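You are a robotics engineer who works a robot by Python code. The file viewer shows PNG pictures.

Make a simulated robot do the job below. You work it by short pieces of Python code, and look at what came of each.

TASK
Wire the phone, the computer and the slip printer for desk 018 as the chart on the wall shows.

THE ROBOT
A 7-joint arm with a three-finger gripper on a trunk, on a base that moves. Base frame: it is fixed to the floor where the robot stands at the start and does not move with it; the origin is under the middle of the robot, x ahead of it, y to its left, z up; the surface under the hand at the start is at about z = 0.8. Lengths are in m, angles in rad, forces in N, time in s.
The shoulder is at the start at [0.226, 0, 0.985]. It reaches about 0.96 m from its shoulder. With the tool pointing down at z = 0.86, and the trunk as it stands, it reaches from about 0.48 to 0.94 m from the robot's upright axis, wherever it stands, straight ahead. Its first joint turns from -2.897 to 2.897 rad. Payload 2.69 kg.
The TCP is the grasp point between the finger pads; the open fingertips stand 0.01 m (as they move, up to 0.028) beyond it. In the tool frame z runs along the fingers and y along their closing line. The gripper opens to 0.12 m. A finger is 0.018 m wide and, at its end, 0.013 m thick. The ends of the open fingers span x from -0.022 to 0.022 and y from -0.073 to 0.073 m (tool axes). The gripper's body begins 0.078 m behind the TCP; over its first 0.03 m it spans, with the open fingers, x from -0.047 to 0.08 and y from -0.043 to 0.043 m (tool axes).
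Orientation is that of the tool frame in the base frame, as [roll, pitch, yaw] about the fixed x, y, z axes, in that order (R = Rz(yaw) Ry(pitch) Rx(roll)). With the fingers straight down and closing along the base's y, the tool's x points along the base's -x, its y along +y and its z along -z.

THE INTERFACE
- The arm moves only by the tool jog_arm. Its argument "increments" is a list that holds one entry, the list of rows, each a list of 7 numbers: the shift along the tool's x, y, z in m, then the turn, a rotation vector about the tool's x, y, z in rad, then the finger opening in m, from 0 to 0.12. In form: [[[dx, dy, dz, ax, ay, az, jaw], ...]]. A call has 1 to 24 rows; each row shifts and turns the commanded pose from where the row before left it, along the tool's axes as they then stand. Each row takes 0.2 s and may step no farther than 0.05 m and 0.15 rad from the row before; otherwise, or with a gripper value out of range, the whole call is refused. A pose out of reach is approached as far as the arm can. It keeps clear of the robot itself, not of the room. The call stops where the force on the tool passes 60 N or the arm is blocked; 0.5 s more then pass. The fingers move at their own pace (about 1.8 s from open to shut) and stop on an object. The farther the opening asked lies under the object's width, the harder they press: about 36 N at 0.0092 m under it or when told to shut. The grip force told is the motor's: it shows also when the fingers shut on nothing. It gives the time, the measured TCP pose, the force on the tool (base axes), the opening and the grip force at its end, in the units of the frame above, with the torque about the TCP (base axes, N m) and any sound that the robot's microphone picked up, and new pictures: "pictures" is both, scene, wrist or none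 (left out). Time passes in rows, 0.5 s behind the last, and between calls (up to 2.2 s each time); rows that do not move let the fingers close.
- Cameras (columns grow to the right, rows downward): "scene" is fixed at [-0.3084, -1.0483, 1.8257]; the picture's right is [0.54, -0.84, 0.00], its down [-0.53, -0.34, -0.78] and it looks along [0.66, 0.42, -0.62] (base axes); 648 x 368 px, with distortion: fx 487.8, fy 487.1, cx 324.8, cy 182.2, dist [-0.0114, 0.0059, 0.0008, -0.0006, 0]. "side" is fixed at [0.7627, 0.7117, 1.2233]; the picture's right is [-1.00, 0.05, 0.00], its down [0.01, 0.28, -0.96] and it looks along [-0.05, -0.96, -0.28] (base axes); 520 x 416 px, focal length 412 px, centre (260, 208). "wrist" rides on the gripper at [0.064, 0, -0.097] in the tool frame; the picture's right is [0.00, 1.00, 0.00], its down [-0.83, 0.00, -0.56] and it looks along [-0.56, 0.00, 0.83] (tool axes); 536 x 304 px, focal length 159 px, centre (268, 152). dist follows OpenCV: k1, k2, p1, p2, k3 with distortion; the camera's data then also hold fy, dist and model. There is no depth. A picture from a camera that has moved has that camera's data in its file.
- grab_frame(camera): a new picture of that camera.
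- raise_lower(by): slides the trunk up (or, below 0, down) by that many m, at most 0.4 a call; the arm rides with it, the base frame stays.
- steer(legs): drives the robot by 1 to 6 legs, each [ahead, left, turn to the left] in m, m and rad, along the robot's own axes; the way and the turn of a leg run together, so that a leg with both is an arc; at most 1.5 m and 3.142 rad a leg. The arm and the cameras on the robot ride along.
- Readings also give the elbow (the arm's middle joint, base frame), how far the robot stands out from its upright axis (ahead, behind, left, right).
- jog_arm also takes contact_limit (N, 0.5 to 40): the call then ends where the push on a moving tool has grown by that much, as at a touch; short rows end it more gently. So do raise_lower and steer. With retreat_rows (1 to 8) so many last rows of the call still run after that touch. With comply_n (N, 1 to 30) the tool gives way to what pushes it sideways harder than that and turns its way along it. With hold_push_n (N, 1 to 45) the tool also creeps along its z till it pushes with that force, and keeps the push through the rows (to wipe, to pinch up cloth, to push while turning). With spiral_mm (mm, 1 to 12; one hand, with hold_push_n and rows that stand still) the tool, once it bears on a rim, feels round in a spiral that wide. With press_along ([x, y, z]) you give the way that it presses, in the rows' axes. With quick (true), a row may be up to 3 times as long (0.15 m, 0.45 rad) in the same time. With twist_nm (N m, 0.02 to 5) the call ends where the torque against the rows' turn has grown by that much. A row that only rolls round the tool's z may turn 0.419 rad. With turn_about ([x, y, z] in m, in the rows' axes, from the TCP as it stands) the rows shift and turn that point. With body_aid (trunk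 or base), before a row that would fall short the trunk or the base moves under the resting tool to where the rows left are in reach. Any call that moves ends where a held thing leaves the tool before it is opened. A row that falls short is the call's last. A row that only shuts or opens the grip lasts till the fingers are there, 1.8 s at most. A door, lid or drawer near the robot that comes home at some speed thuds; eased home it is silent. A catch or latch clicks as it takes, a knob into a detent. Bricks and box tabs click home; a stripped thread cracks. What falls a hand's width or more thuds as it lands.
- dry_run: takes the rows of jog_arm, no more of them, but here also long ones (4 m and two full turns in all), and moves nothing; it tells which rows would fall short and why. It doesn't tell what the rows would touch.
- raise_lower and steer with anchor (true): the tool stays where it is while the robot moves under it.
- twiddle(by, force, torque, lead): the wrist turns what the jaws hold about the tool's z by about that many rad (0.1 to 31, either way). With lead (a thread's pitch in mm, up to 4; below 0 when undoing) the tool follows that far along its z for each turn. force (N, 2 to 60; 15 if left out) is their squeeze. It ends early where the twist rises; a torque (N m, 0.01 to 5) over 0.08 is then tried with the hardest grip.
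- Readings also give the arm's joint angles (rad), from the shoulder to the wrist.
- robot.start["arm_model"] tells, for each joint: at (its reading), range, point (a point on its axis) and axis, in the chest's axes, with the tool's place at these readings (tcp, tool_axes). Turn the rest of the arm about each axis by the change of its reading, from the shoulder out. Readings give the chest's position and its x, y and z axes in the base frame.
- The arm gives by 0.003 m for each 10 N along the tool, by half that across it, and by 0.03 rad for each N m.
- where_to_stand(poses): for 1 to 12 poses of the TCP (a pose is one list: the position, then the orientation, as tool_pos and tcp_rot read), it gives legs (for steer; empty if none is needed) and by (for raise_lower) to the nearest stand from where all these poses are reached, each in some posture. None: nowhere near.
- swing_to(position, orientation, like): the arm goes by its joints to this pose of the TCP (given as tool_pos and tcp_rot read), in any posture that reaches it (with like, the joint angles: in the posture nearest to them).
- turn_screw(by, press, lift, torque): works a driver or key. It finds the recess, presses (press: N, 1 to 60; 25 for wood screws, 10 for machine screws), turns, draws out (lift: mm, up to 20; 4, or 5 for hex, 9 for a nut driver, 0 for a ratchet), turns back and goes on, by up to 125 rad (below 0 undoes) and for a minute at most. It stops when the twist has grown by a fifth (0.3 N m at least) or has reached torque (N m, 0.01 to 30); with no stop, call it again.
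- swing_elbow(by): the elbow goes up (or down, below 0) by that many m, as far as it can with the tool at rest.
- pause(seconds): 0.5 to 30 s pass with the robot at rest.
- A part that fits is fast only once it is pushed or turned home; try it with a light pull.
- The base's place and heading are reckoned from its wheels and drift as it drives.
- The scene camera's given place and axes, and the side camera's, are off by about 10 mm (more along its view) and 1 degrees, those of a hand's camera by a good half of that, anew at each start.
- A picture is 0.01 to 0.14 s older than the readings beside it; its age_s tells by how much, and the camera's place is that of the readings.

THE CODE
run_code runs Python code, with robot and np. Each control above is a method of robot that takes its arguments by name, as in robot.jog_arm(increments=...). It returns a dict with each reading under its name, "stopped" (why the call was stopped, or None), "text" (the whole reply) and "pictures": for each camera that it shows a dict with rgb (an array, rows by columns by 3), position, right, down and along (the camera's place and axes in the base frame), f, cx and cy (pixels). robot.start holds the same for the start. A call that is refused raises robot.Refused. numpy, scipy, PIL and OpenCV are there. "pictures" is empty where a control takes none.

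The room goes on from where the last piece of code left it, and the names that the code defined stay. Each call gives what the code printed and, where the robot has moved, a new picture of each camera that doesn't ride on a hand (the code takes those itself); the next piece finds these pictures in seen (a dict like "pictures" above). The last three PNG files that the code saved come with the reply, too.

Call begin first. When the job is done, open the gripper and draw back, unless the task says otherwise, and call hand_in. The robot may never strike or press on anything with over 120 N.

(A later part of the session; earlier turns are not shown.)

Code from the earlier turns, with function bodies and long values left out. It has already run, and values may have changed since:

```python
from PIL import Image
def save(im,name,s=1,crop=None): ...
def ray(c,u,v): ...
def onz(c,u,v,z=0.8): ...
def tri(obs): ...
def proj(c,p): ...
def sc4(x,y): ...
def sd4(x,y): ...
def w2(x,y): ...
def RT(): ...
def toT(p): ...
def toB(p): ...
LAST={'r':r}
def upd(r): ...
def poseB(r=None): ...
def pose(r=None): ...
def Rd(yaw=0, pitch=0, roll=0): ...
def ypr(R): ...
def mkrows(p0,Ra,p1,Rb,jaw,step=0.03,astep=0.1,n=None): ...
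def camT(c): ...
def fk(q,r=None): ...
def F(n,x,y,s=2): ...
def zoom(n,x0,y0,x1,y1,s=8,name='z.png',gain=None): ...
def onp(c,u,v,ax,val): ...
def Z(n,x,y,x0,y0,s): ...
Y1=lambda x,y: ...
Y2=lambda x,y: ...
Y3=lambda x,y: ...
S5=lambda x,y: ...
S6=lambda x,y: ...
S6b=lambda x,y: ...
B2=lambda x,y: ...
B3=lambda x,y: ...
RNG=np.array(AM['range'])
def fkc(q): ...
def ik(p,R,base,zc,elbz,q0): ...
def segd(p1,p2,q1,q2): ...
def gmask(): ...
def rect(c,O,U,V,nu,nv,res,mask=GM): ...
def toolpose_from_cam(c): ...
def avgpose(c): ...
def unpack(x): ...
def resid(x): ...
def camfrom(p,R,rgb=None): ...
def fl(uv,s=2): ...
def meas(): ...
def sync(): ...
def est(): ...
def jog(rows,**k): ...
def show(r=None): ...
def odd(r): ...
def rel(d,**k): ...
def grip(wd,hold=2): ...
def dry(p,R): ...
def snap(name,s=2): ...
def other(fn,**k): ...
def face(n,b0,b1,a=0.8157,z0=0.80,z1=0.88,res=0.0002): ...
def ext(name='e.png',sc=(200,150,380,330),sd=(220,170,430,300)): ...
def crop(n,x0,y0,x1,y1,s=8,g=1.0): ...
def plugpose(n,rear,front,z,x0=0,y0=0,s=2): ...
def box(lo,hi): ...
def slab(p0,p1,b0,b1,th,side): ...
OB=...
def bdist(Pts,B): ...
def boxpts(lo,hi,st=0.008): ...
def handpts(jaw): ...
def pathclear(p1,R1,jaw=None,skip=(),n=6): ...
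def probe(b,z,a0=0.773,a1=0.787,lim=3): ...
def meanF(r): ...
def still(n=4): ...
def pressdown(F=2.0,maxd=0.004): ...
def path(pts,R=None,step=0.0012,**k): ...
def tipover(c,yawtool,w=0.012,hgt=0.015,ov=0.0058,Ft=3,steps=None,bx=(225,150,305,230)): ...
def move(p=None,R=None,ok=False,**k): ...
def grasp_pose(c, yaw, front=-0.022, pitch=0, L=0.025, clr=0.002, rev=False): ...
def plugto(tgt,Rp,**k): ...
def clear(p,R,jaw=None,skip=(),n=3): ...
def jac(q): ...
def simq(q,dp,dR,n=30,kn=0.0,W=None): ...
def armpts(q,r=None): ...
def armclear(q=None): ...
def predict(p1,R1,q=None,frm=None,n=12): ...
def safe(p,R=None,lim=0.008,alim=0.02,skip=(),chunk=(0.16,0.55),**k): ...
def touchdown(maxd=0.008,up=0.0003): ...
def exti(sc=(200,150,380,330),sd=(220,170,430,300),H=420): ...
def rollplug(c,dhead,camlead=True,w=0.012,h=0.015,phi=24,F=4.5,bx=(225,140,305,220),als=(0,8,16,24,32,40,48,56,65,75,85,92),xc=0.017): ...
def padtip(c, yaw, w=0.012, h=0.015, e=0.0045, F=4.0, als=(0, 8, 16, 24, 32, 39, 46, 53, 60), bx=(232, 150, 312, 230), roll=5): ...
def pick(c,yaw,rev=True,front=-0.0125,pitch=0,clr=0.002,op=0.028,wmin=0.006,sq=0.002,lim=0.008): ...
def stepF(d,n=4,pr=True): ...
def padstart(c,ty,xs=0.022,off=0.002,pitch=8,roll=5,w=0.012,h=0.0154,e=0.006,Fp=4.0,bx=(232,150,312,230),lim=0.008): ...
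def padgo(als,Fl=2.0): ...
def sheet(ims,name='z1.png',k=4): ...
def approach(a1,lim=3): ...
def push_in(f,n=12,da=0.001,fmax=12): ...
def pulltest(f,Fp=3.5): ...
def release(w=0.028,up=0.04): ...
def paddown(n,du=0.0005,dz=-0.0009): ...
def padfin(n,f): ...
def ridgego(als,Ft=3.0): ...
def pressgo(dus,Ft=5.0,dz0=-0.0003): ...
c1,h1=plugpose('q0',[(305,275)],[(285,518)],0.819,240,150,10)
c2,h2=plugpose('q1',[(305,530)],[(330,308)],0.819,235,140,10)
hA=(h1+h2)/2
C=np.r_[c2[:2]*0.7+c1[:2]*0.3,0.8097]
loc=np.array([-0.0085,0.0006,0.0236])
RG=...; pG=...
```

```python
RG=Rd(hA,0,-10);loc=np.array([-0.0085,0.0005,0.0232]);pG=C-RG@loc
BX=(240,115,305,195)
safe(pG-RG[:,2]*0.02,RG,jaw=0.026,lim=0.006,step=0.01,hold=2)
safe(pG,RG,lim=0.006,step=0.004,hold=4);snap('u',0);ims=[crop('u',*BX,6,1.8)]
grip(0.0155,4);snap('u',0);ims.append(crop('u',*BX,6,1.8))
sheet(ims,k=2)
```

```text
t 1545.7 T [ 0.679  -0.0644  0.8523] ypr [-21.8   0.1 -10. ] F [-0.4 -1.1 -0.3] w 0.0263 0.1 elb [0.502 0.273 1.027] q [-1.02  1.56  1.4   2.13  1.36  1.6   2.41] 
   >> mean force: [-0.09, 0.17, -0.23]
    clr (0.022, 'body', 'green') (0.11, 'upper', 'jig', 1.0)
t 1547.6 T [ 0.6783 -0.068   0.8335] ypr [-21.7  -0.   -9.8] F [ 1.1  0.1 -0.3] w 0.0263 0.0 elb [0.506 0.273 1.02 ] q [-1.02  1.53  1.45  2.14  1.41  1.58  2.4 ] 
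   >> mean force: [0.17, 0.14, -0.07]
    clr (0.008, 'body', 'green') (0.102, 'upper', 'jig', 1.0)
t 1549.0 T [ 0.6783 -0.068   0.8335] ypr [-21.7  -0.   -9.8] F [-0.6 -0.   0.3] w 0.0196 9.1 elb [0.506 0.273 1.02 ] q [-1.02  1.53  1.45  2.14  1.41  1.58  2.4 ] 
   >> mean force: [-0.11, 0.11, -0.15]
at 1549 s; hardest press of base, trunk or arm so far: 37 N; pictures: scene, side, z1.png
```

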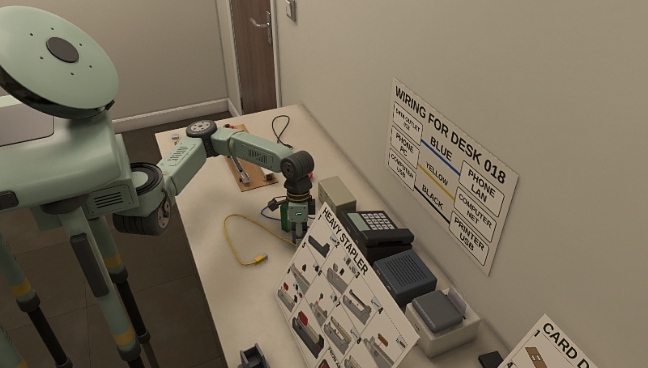

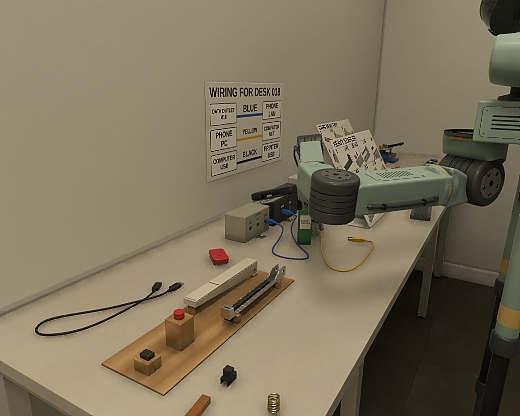

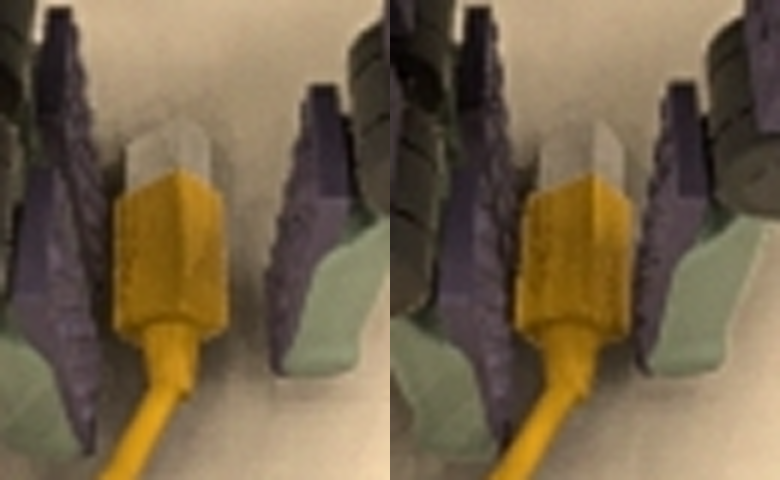

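```python
R0=Rd(hA,0,0);dR=-R0[:,1]
C2=C+dR*0.012+[0,0,0.0015]
move(C2-R0@loc,R0,step=0.004,astep=0.05,hold=3);snap('u',0);ims=[crop('u',*BX,5,1.8)]
f=np.zeros(3)
for i in range(7):
    f,r=stepF(dR*(0.0011 if f[2]>2 else 0.0002)+[0,0,-0.0008]);print('     w',r['width'],r['finger_force']);snap('u',0);ims.append(crop('u',*BX,5,1.8))
    if f[2]>20: break
sheet(ims)
```

```text
t 1550.5 T [ 0.6722 -0.0824  0.8348] ypr [-0.1 -0.2  0.1] F [-0.2 -0.5 -0.2] w 0.0196 8.8 elb [0.529 0.25  1.05 ] q [-0.92  1.62  1.48  2.19  1.47  1.62  2.26] 
   >> mean force: [0.35, -0.39, -0.14]
   [-0.0001 -0.0002 -0.0008] [ 0.6719 -0.0821  0.8338] [0.2 0.3 0. ] [] None
     w 0.0196 9.7
   [-0.0001 -0.0002 -0.0008] [ 0.671  -0.0823  0.8327] [0.1 0.5 1.3] [] None
     w 0.0196 8.2
   [-0.0001 -0.0002 -0.0008] [ 0.6714 -0.0826  0.8327] [-0.1  0.5  2.9] [] None
     w 0.0196 8.4
   [-0.0004 -0.001  -0.0008] [ 0.6719 -0.084   0.8323] [0.4 1.7 4. ] [] None
     w 0.0192 9.1
   [-0.0004 -0.001  -0.0008] [ 0.6709 -0.0839  0.833 ] [0.5 2.4 5. ] [] None
     w 0.0192 8.7
   [-0.0004 -0.001  -0.0008] [ 0.6711 -0.0851  0.8308] [0.3 1.8 4.4] [] None
     w 0.0192 7.8
   [-0.0004 -0.001  -0.0008] [ 0.6706 -0.0866  0.829 ] [-0.4  0.3  2.6] [] None
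     w 0.0179 5.2
at 1558 s; hardest press of base, trunk or arm so far: 37 N; pictures: scene, side, z1.png
```

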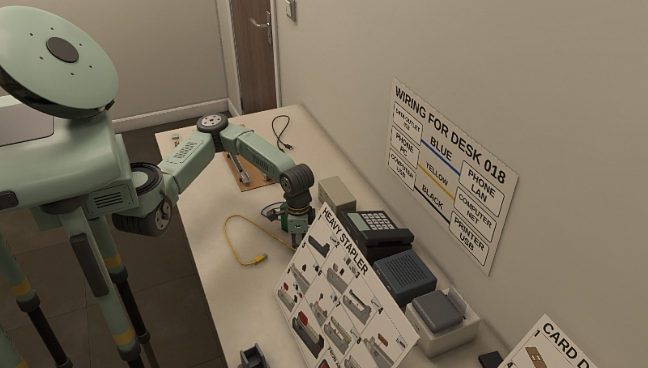

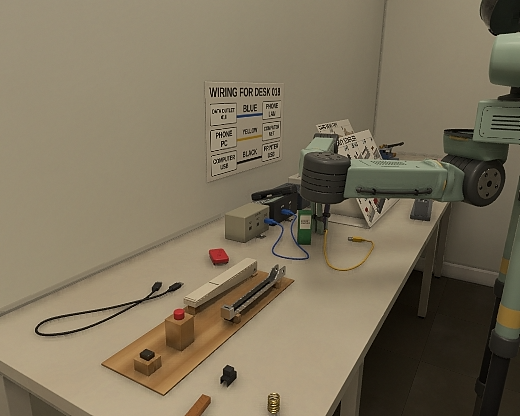

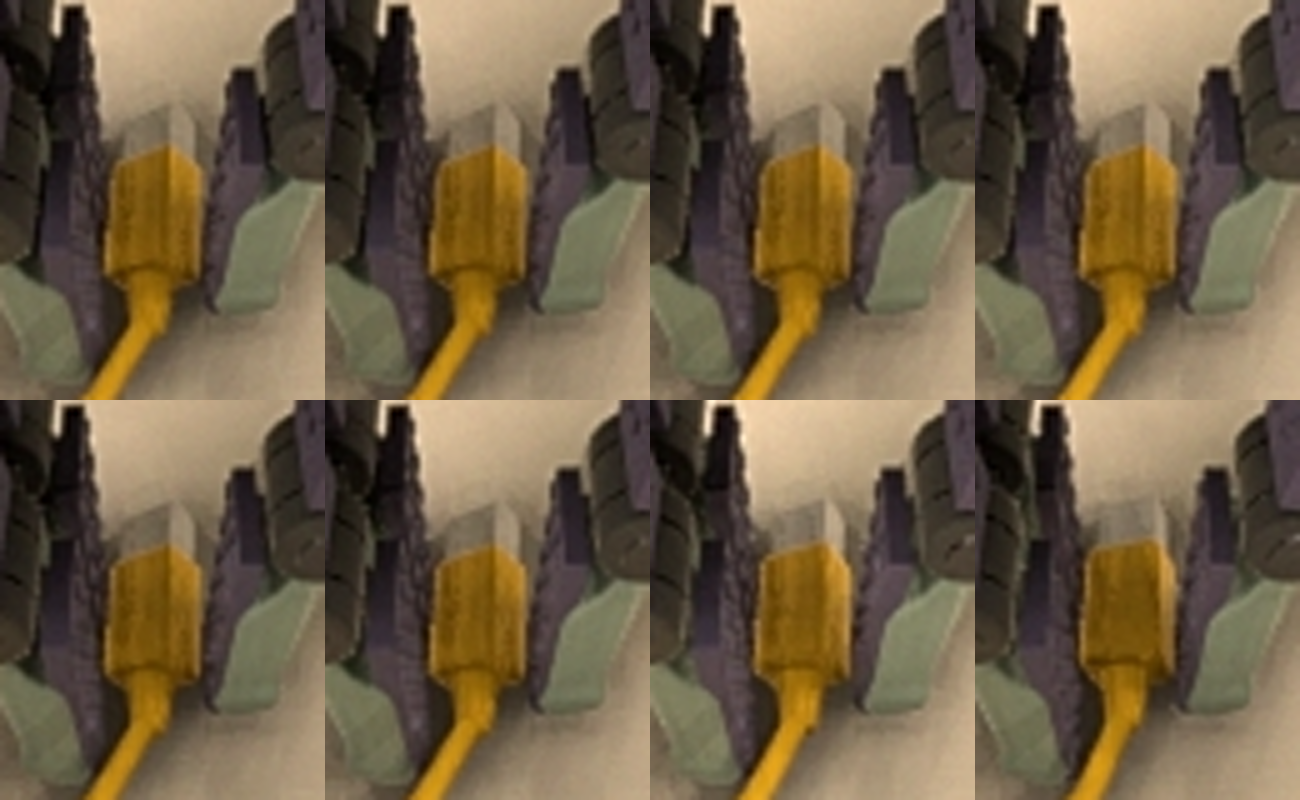

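```python
R0=np.diag([-1.,1,-1]);show();ims=[]
for i in range(3):
    f,r=stepF(dR*0.001+[0,0,-0.0006]);print('     w',r['width'],r['finger_force']);snap('u',0);ims.append(crop('u',*BX,5,1.8))
    if f[2]>6 or r['width']<0.0162: break
grip(0.004,5);snap('u',0);ims.append(crop('u',*BX,5,1.8))
sheet(ims)
```

```text
t 1558.2 T [ 0.6706 -0.0866  0.829 ] ypr [-21.7  -0.1   0.1] F [-0.2 -0.1  1.9] w 0.0179 5.2 elb [0.534 0.249 1.047] q [-0.91  1.62  1.49  2.2   1.48  1.61  2.24] 
   >> mean force: [-0.2, 0.5, 2.56]
   [-0.0004 -0.0009 -0.0006] [ 0.6696 -0.0879  0.8278] [0.3 0.5 0.9] [] None
     w 0.0175 4.3
   [-0.0004 -0.0009 -0.0006] [ 0.6699 -0.0884  0.8282] [-0.  -0.1 -0.2] [] None
     w 0.0175 3.8
   [-0.0004 -0.0009 -0.0006] [ 0.6698 -0.0885  0.828 ] [-0.  -0.   2.5] [] None
     w 0.0175 2.8
t 1563.3 T [ 0.6694 -0.0891  0.8274] ypr [-21.7   0.    0. ] F [-0.4  0.2  2.5] w 0.0153 32.4 elb [0.535 0.247 1.047] q [-0.9   1.62  1.49  2.2   1.49  1.61  2.24] 
   >> mean force: [0.03, -0.1, 2.35]
at 1563 s; hardest press of base, trunk or arm so far: 37 N; pictures: scene, side, z1.png
```

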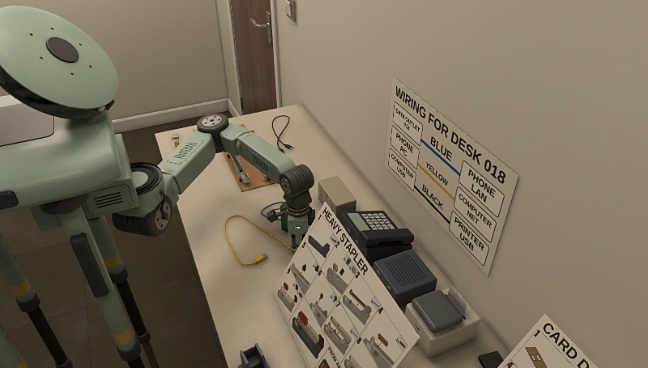

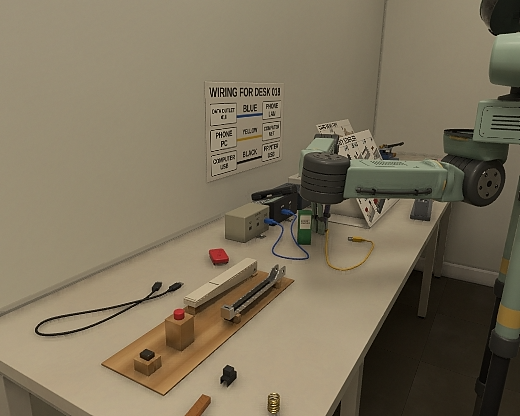

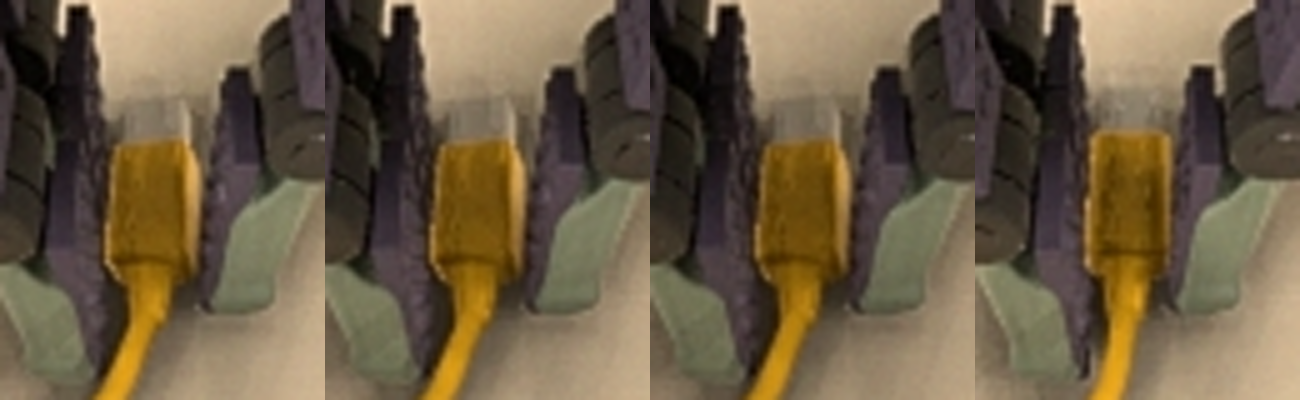

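```python
rel([0,0,0.012],step=0.006,quiet=True)
safe([0.72,-0.11,0.85],Rd(-15,0),step=0.015,lim=0.012)
safe([0.745,-0.135,0.858],Rd(-5,0),step=0.01,lim=0.012)
print(clear(np.array([0.79,-0.16,0.859]),Rd(0,0)),clear(np.array([0.765,-0.16,0.859]),Rd(0,0)),armclear(predict(np.array([0.765,-0.16,0.859]),Rd(0,0))[-1])[:2])
snap('q2')
Image.fromarray(np.hstack([crop(n,250,125,295,190,12,2.0) for n in('n5','q2')])).save('z1.png')
```

```text
t 1565.5 T [ 0.721  -0.1105  0.8493] ypr [-14.8  -0.1   0.2] F [-0.4 -0.4  0.1] w 0.0153 32.2 elb [0.564 0.211 1.062] q [-0.78  1.66  1.47  2.01  1.45  1.63  2.18] 
    clr (0.039, 'wrist', 'board') (0.042, 'fore', 'board', 0.0)
t 1566.8 T [ 0.7439 -0.1356  0.8575] ypr [-5.   0.   0.1] F [ 0.6 -0.3 -0.4] w 0.0153 32.2 elb [0.581 0.188 1.071] q [-0.69  1.68  1.48  1.91  1.44  1.63  2.02] 
    clr (0.017, 'wrist', 'board') (0.029, 'fore', 'board', 0.0)
[(0.004, 'fing', 'phone'), (0.011, 'fing', 'handset'), (0.012, 'body', 'handset')] [(0.011, 'wrist', 'board'), (0.016, 'cam', 'board'), (0.019, 'body', 'handset')] [(0.027, 'fore', 'board', 0.0), (0.123, 'fore', 'wedge', 0.0)]
at 1567 s; hardest press of base, trunk or arm so far: 37 N; pictures: scene, side, q2.png, z1.png
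```

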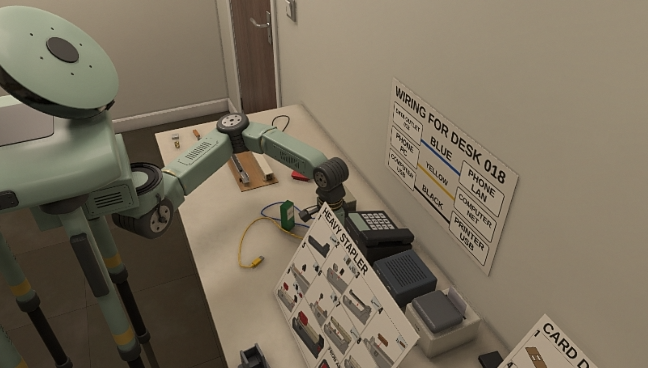

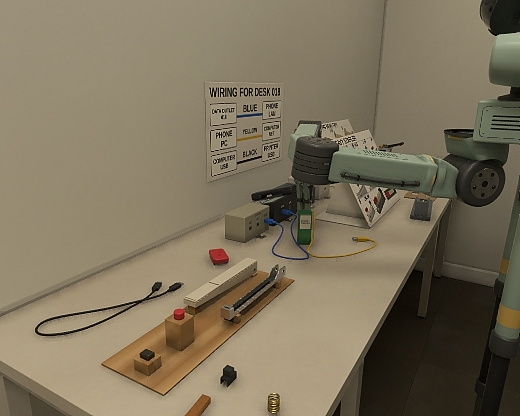

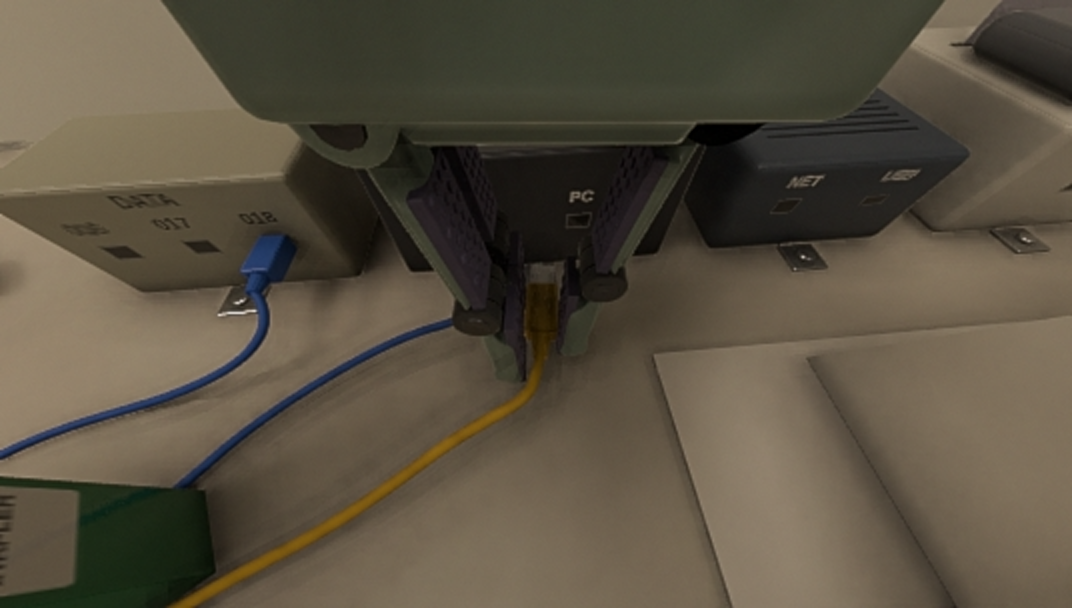

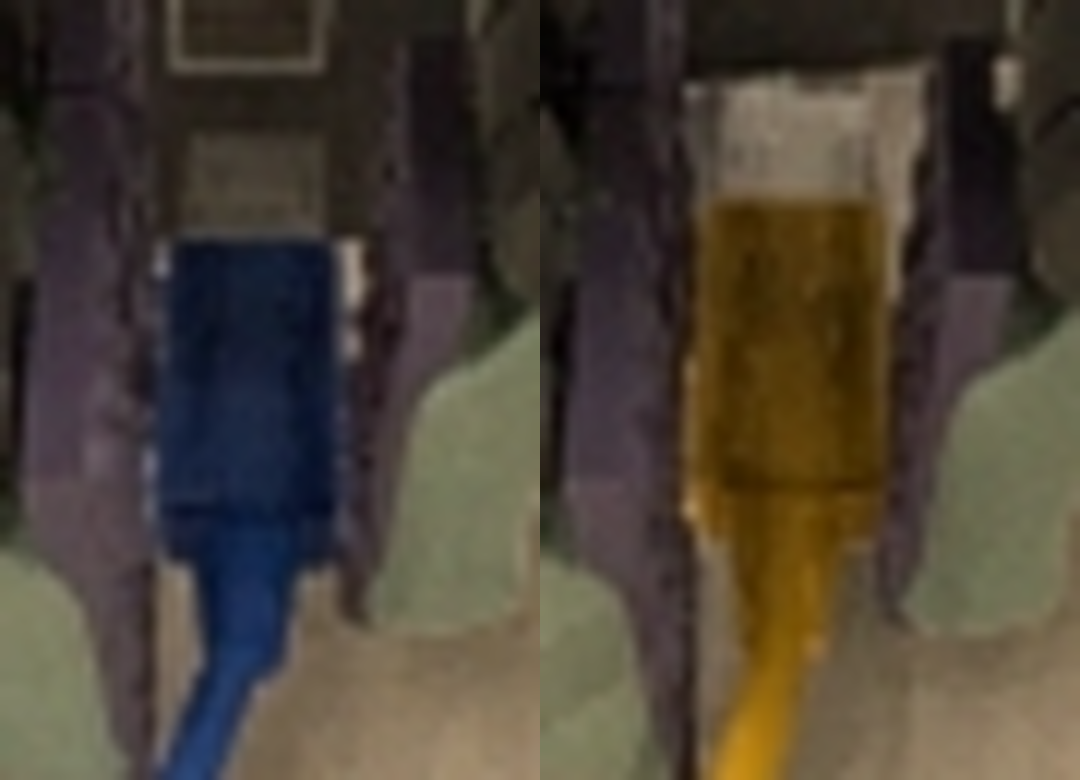

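```python
safe([0.765,-0.148,0.8585],Rd(0,0),step=0.006,lim=0.01,quiet=True)
safe([0.770,-0.160,0.8585],Rd(0,0),step=0.005,lim=0.01,hold=3);snap('q3',0)
move([0.776,-0.160,0.8585],Rd(0,0),step=0.003,hold=3);snap('q4',0)
Image.fromarray(np.hstack([crop(n,250,110,295,170,12,2.6) for n in('q3','q4')])).save('z1.png')
```

```text
Traceback (most recent call last):
  File "code179", line 2, in <module>
    safe([0.765,-0.148,0.8585],Rd(0,0),step=0.006,lim=0.01,quiet=True)
    ~~~~^^^^^^^^^^^^^^^^^^^^^^^^^^^^^^^^^^^^^^^^^^^^^^^^^^^^^^^^^^^^^^
  File "code66", line 20, in safe
    if c[0]<lim: raise Exception('hand clearance %s'%(c,))
                 ^^^^^^^^^^^^^^^^^^^^^^^^^^^^^^^^^^^^^^^^^
Exception: hand clearance (0.007, 'wrist', 'board')
at 1567 s; hardest press of base, trunk or arm so far: 37 N; pictures: none, as the robot has not moved
```

```python
for q in ([0.765,-0.138,0.8585],[0.773,-0.145,0.8585],[0.774,-0.16,0.8585]): print(q,clear(np.array(q),Rd(0,0)))
safe([0.765,-0.138,0.8585],Rd(0,0),step=0.006,lim=0.01,quiet=True)
safe([0.773,-0.145,0.8585],Rd(0,0),step=0.005,lim=0.01,quiet=True)
safe([0.773,-0.160,0.8585],Rd(0,0),step=0.005,lim=0.01,hold=3);snap('q3',0)
move([0.776,-0.160,0.8585],Rd(0,0),step=0.003,hold=3);snap('q4',0)
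Image.fromarray(np.hstack([crop(n,250,110,295,170,12,2.6) for n in('q3','q4')])).save('z1.png')
```

```text
[0.765, -0.138, 0.8585] [(0.015, 'wrist', 'board'), (0.019, 'body', 'handset'), (0.025, 'side', 'handset')]
[0.773, -0.145, 0.8585] [(0.013, 'body', 'handset'), (0.019, 'wrist', 'board'), (0.021, 'fing', 'phone')]
[0.774, -0.16, 0.8585] [(0.013, 'body', 'handset'), (0.018, 'cam', 'board'), (0.02, 'fing', 'phone')]
t 1570.5 T [ 0.7731 -0.1597  0.8586] ypr [ 0.2 -0.1 -0.1] F [-0.8  0.9 -0.5] w 0.0153 32.8 elb [0.602 0.16  1.071] q [-0.6   1.68  1.49  1.78  1.44  1.62  1.96] 
   >> mean force: [0.33, -0.25, 0.02]
    clr (0.013, 'body', 'handset') (0.034, 'fore', 'board', 0.0)
t 1571.4 T [ 0.776  -0.1589  0.8591] ypr [ 0.2 -0.1  0. ] F [-0.2 -1.1  0.3] w 0.0153 31.8 elb [0.601 0.157 1.072] q [-0.59  1.68  1.49  1.77  1.44  1.62  1.97] 
   >> mean force: [0.19, -0.02, -0.35]
at 1571 s; hardest press of base, trunk or arm so far: 37 N; pictures: scene, side, z1.png
```

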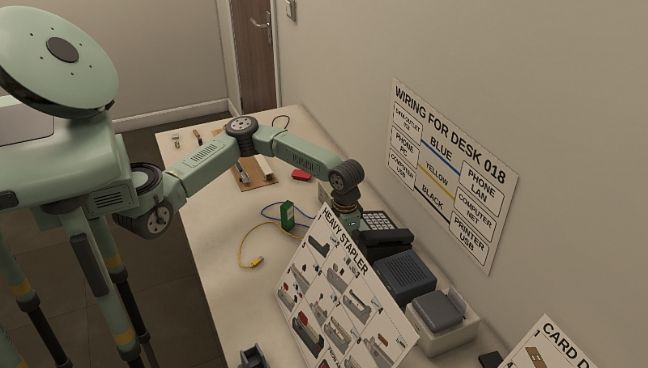

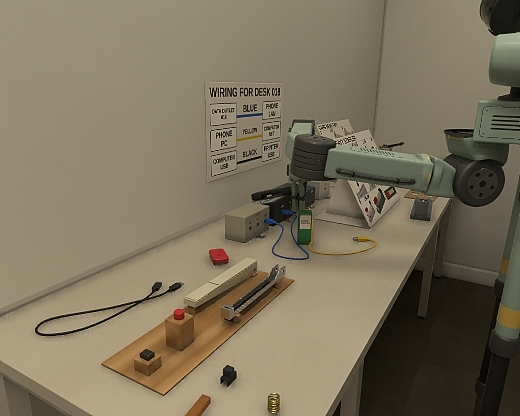

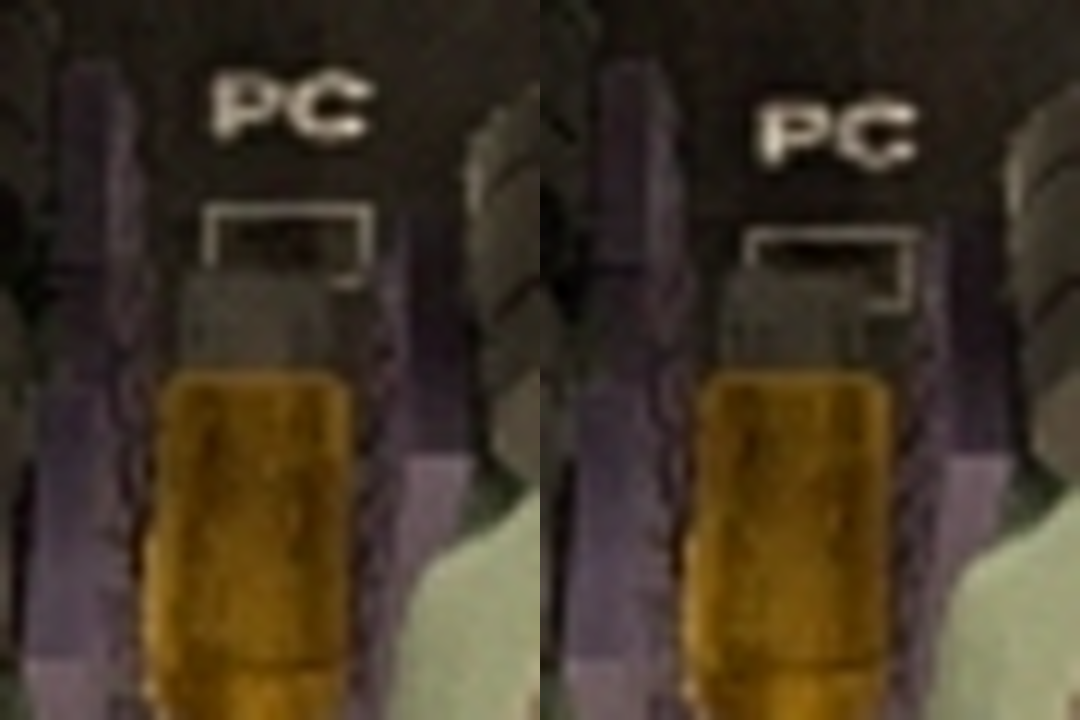

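```python
move([0.7755,-0.1620,0.858],Rd(0,0),step=0.002,hold=3);snap('q4',0)
approach(0.786);snap('q5',0)
f=still();f,r=push_in(f,5,da=0.0008,fmax=6);snap('q6',0)
Image.fromarray(np.hstack([crop(n,250,110,295,170,10,2.6) for n in('q4','q5','q6')])).save('z1.png')
```

```text
t 1572.5 T [ 0.7757 -0.1615  0.858 ] ypr [ 0.2 -0.1 -0.1] F [0.3 0.1 0.6] w 0.0153 32.3 elb [0.603 0.155 1.068] q [-0.59  1.68  1.5   1.76  1.44  1.62  1.97] 
   >> mean force: [0.18, -0.02, -0.19]
t 1575.0 T [ 0.7822 -0.1617  0.8573] ypr [ 0.2 -0.2 -0. ] F [-1.7  1.5 -1.4] w 0.0153 32.1 elb [0.605 0.154 1.069] q [-0.58  1.68  1.5   1.74  1.44  1.62  1.98] STOP stopped in row 10: the force on the tool changed by as much as was asked; the commanded pose now lies on the row's line, as far along as the tool got
   >> stopped in row 10: the force on the tool changed by as much as was asked; the commanded pose now lies on the row's line, as far along as the tool got
   [ 0.0008  0.     -0.0005] [ 0.7823 -0.1621  0.8572] [-2.7  0.6 -1.5] [] None
   [ 0.0008  0.     -0.0004] [ 0.7825 -0.1618  0.8572] [-2.1  0.  -1.7] [] None
   [ 0.0008  0.     -0.0004] [ 0.7832 -0.1623  0.8565] [-2.7 -0.3 -2.5] [] None
   [ 0.0008  0.     -0.0006] [ 0.7836 -0.1629  0.8561] [-3.9 -0.8 -0.6] [] None
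   [ 0.0008 -0.0001 -0.0002] [ 0.7845 -0.1619  0.8552] [-3.3  1.1 -2.2] [] None
at 1581 s; hardest press of base, trunk or arm so far: 37 N; pictures: scene, side, z1.png
```

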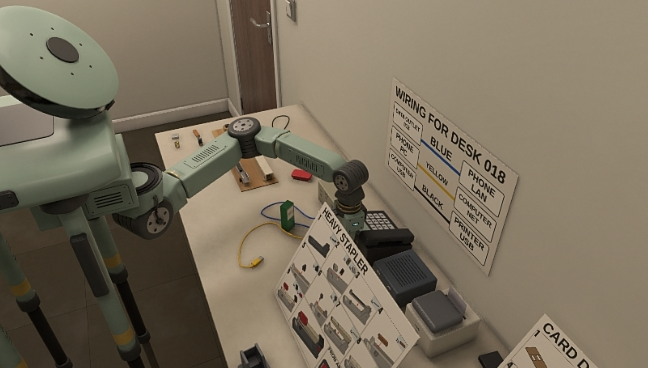

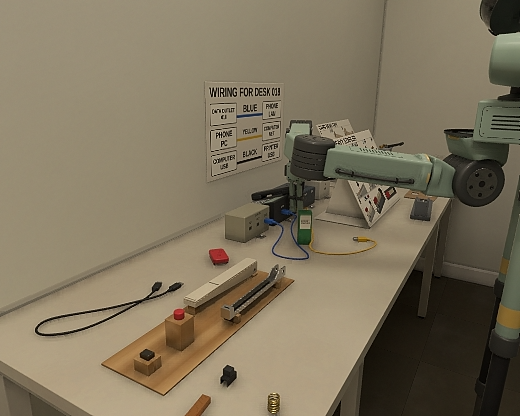

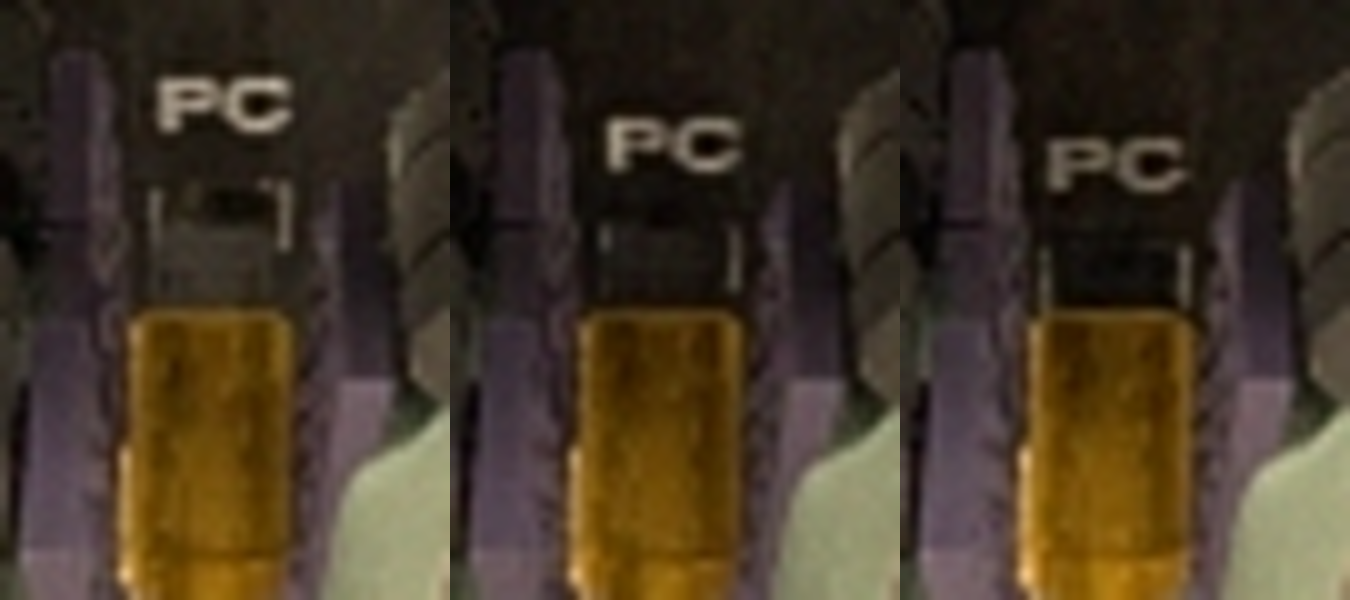

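```python
f,r=push_in(f,20,da=0.001,fmax=19);snap('q7',0)
Image.fromarray(np.hstack([crop(n,250,110,295,170,12,2.6) for n in('q6','q7')])).save('z1.png')
```

```text
[ 0.001   0.0001 -0.0005] [ 0.7852 -0.1606  0.8554] [-3.1 -0.3 -1.1] [] None
   [ 0.001   0.     -0.0003] [ 0.7866 -0.1617  0.8559] [-3.4  0.4 -0.4] [] None
   [0.001 0.    0.   ] [ 0.787  -0.1624  0.8562] [-5.5  0.6 -0.4] [] None
   [0.001 0.    0.   ] [ 0.7873 -0.1624  0.8561] [-6.7  0.9  1.4] [] None
   [0.001  0.0001 0.0003] [ 0.7879 -0.1618  0.8554] [-7.9  1.5  1.6] [] None
   [0.001  0.0002 0.0004] [ 0.7889 -0.1625  0.8563] [-9.5  2.  -0.6] [] None
   [ 0.001   0.0002 -0.0001] [ 0.7892 -0.1623  0.8564] [-11.2   3.2  -0.4] [] None
   [0.001  0.0004 0.    ] [ 0.7906 -0.1622  0.8556] [-10.6   1.4  -0.6] [] None
   [ 0.001   0.0002 -0.0001] [ 0.7919 -0.1616  0.8561] [-9.1  0.4 -0.5] [] None
   [0.001 0.    0.   ] [ 0.7925 -0.1615  0.8549] [-9.3  0.4 -0.3] ['heard: snap'] None
   [0.001 0.    0.   ] [ 0.793  -0.1616  0.8548] [-12.7   1.6  -0.8] [] None
   [ 0.001   0.0002 -0.0002] [ 0.7929 -0.1616  0.8548] [-14.8   0.   -0.7] [] None
at 1595 s; hardest press of base, trunk or arm so far: 37 N; pictures: scene, side, z1.png
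```

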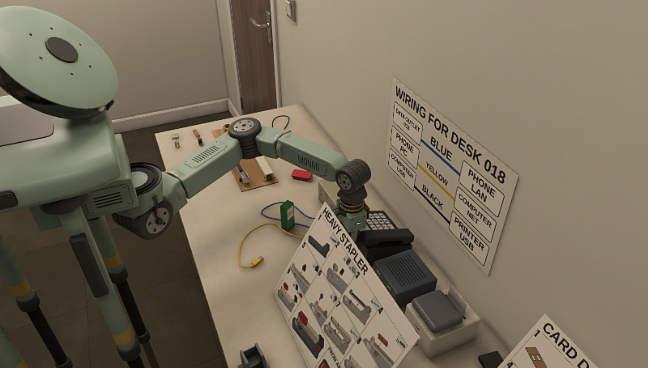

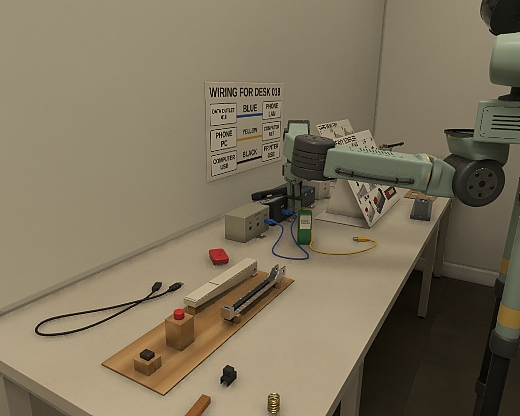

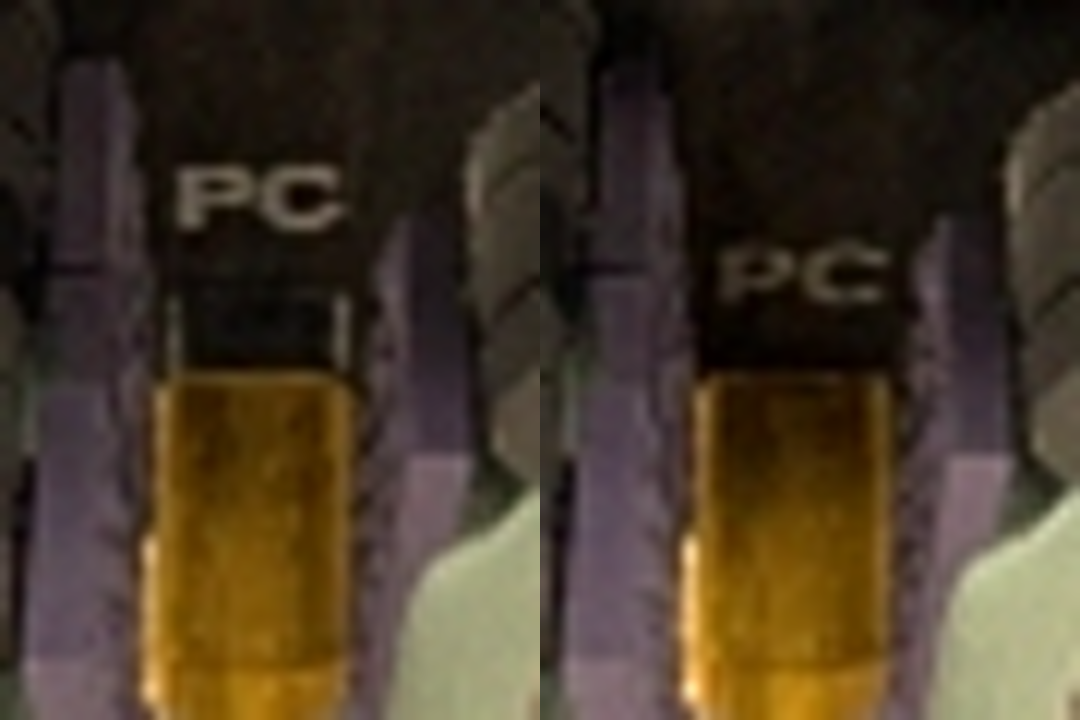

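```python
assert pulltest(f)
grip(0.026,2);rel([-0.004,0,0.0],step=0.004,quiet=True);rel([-0.001,0,0.045],step=0.01,quiet=True)
safe([0.785,-0.12,0.905],Rd(0,0),step=0.01,quiet=True)
safe([0.74,-0.08,0.93],Rd(0,0),jaw=0.05,hold=2);snap('q8')
safe([0.60,-0.06,0.93],Rd(0,0),jaw=0.06,hold=2);snap('q9')
```

```text
pull [ 4.  -3.  -1.2] moved 0.0002
   [0.0016 0.     0.    ] [ 0.7933 -0.1613  0.8552] [ 0.6 -3.4 -1. ] [] None
t 1603.6 T [ 0.7937 -0.1616  0.8561] ypr [0.2 0.4 0.1] F [-2.1 -0.2  0.7] w 0.0254 0.0 elb [0.608 0.145 1.068] q [-0.56  1.68  1.51  1.71  1.46  1.62  2.01] 
   >> mean force: [-2.08, -0.44, -0.11]
Traceback (most recent call last):
  File "code183", line 4, in <module>
    safe([0.785,-0.12,0.905],Rd(0,0),step=0.01,quiet=True)
    ~~~~^^^^^^^^^^^^^^^^^^^^^^^^^^^^^^^^^^^^^^^^^^^^^^^^^^
  File "code66", line 20, in safe
    if c[0]<lim: raise Exception('hand clearance %s'%(c,))
                 ^^^^^^^^^^^^^^^^^^^^^^^^^^^^^^^^^^^^^^^^^
Exception: hand clearance (0.006, 'fing', 'phone')
at 1606 s; hardest press of base, trunk or arm so far: 37 N; pictures: scene, side
```

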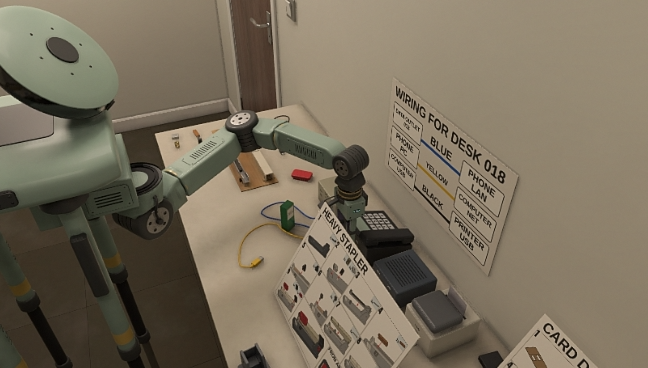

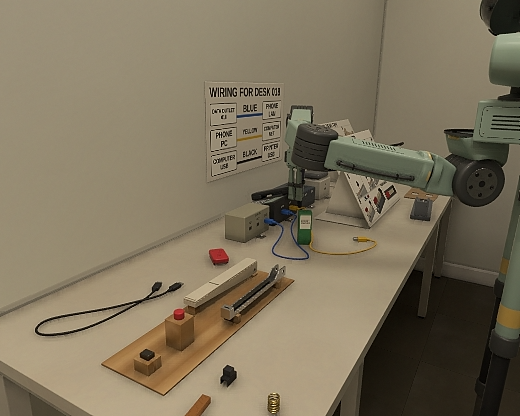

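```python
safe([0.781,-0.12,0.905],Rd(0,0),step=0.01,quiet=True,lim=0.004)
safe([0.74,-0.08,0.93],Rd(0,0),jaw=0.05,hold=2);snap('q8')
safe([0.60,-0.07,0.93],Rd(0,0),jaw=0.06,hold=2);snap('q9')
```

```text
t 1608.1 T [ 0.7398 -0.0792  0.9288] ypr [ 0.1 -0.2 -0.2] F [ 0.4 -0.8  0.8] w 0.0496 0.1 elb [0.549 0.224 1.102] q [-0.83  1.76  1.34  1.9   1.31  1.72  2.04] 
   >> mean force: [-0.2, 0.66, 0.55]
    clr (0.02, 'fing', 'phone') (0.111, 'fore', 'board', 0.0)
t 1609.8 T [ 0.6005 -0.0688  0.9307] ypr [0.  0.1 0.3] F [-0.1 -0.1  0.7] w 0.0595 0.1 elb [0.491 0.27  1.108] q [-1.03  1.76  1.2   2.35  1.18  1.7   1.78] 
   >> mean force: [-0.51, 0.57, 0.15]
    clr (0.034, 'fing', 'green') (0.146, 'fore', 'board', 0.0)
at 1610 s; hardest press of base, trunk or arm so far: 37 N; pictures: scene, side, q8.png, q9.png
```

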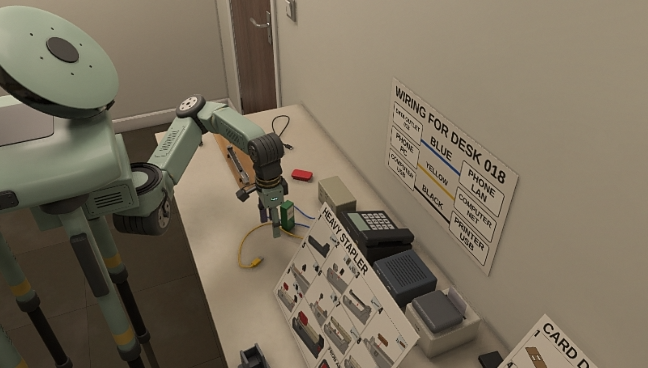

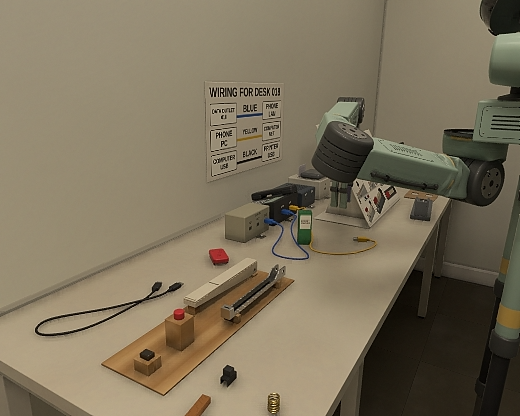

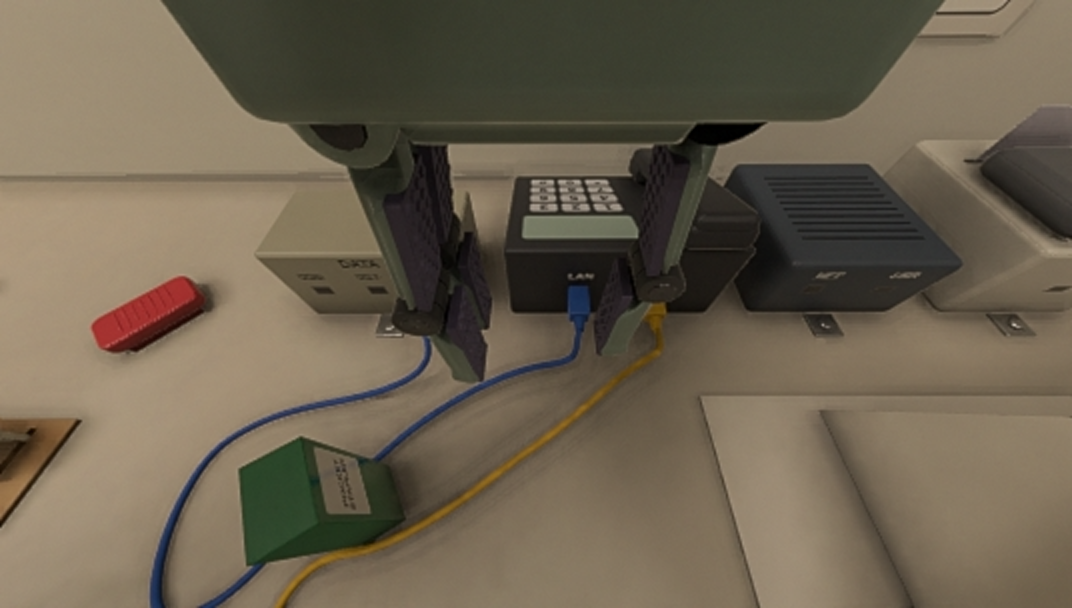

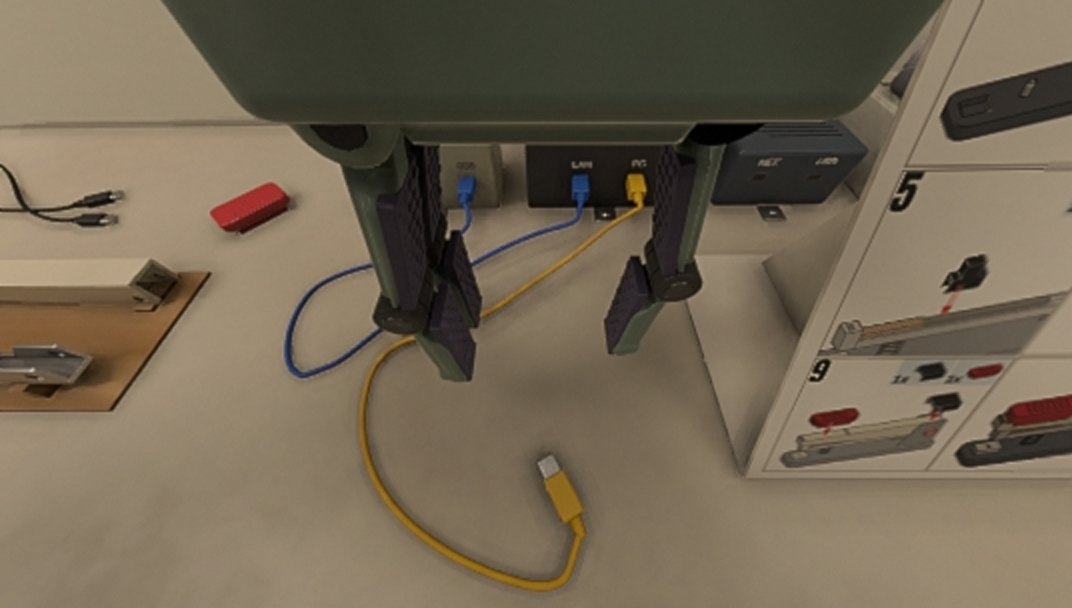

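```python
print(RNG)
print(LAST['r']['chest position'],toT(LAST['r']['chest position']),LAST['r']['text'][-600:])
for b in (-0.283,-0.336,-0.48):
    for pit in (0,-5,-8,-12):
        print(b,pit,[clear(np.array([a,b,0.86]),Rd(0,pit),0.016,n=3,skip=()) for a in (0.774,)],clear(np.array([0.795,b,0.86]),Rd(0,pit),0.016,n=3))
```

```text
[[-2.8623  2.8623]
 [-1.1519  2.1642]
 [-2.5656  2.5656]
 [ 0.0349  2.5656]
 [-2.8623  2.8623]
 [-2.0071  2.0071]
 [-3.002   3.002 ]]
[0.1449, -0.122, 1.0284] [ 0.1883 -0.0202  1.0284] force: [-0.1, 0.0, 0.7]
mean force: [-0.51, 0.57, 0.15]
wrist_torque: [0.03, 0.01, -0.04]
width: 0.0595
finger_force: 0.1
joint angles: [-1.031, 1.756, 1.197, 2.346, 1.178, 1.703, 1.782]
elbow: [0.5582, -0.0504, 1.108]
joints allow a turn about the tool's z of: [1.222, -4.887]
trunk travel left (down, up): [-0.605, 0.008]
robot x, y, heading: [0.0415, -0.0513, -0.576]
stands out: [0.583, 0.306, 0.349, 0.306]
chest position: [0.1449, -0.122, 1.0284]
chest axes: [[0.8387, -0.5446, 0.0001], [0.5446, 0.8387, 0.0], [0.0, 0.0001, 1.0]]
hardest press of base, trunk or arm so far: 37 N
stops so far: 1
-0.283 0 [[(-0.01, 'cam', 'wedge'), (0.008, 'cam', 'board'), (0.017, 'body', 'handset')]] [(-0.002, 'fing', 'comp'), (0.009, 'cam', 'wedge'), (0.016, 'body', 'handset')]
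-0.283 -5 [[(-0.002, 'cam', 'wedge'), (0.014, 'body', 'handset'), (0.015, 'cam', 'board')]] [(-0.002, 'fing', 'comp'), (0.014, 'body', 'handset'), (0.019, 'cam', 'wedge')]
-0.283 -8 [[(0.005, 'cam', 'wedge'), (0.013, 'body', 'handset'), (0.017, 'fing', 'comp')]] [(-0.003, 'fing', 'comp'), (0.013, 'body', 'handset'), (0.025, 'cam', 'wedge')]
-0.283 -12 [[(0.011, 'body', 'handset'), (0.013, 'cam', 'wedge'), (0.016, 'fing', 'comp')]] [(-0.003, 'fing', 'comp'), (0.011, 'body', 'handset'), (0.026, 'side', 'handset')]
-0.336 0 [[(-0.01, 'cam', 'wedge'), (0.008, 'cam', 'board'), (0.019, 'fing', 'comp')]] [(-0.002, 'fing', 'comp'), (0.009, 'cam', 'wedge'), (0.026, 'cam', 'board')]
-0.336 -5 [[(-0.002, 'cam', 'wedge'), (0.015, 'cam', 'board'), (0.018, 'fing', 'comp')]] [(-0.002, 'fing', 'comp'), (0.019, 'cam', 'wedge'), (0.033, 'cam', 'board')]
-0.336 -8 [[(0.005, 'cam', 'wedge'), (0.017, 'fing', 'comp'), (0.02, 'cam', 'board')]] [(-0.003, 'fing', 'comp'), (0.025, 'cam', 'wedge'), (0.038, 'cam', 'board')]
-0.336 -12 [[(0.013, 'cam', 'wedge'), (0.016, 'fing', 'comp'), (0.019, 'fing', 'wedge')]] [(-0.003, 'fing', 'comp'), (0.033, 'cam', 'wedge'), (0.039, 'fing', 'wedge')]
-0.48 0 [[(-0.01, 'cam', 'wedge'), (0.008, 'cam', 'board'), (0.019, 'fing', 'printer')]] [(-0.002, 'fing', 'printer'), (0.008, 'fing', 'lid'), (0.009, 'cam', 'wedge')]
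-0.48 -5 [[(-0.002, 'cam', 'wedge'), (0.015, 'cam', 'board'), (0.017, 'fing', 'printer')]] [(-0.003, 'fing', 'printer'), (0.004, 'fing', 'lid'), (0.019, 'cam', 'wedge')]
-0.48 -8 [[(0.005, 'cam', 'wedge'), (0.016, 'fing', 'printer'), (0.02, 'cam', 'board')]] [(-0.004, 'fing', 'printer'), (0.002, 'fing', 'lid'), (0.025, 'cam', 'wedge')]
-0.48 -12 [[(0.013, 'cam', 'wedge'), (0.013, 'fing', 'printer'), (0.019, 'fing', 'lid')]] [(-0.005, 'fing', 'printer'), (-0.001, 'fing', 'lid'), (0.025, 'body', 'lid')]
at 1610 s; hardest press of base, trunk or arm so far: 37 N; pictures: none, as the robot has not moved
```

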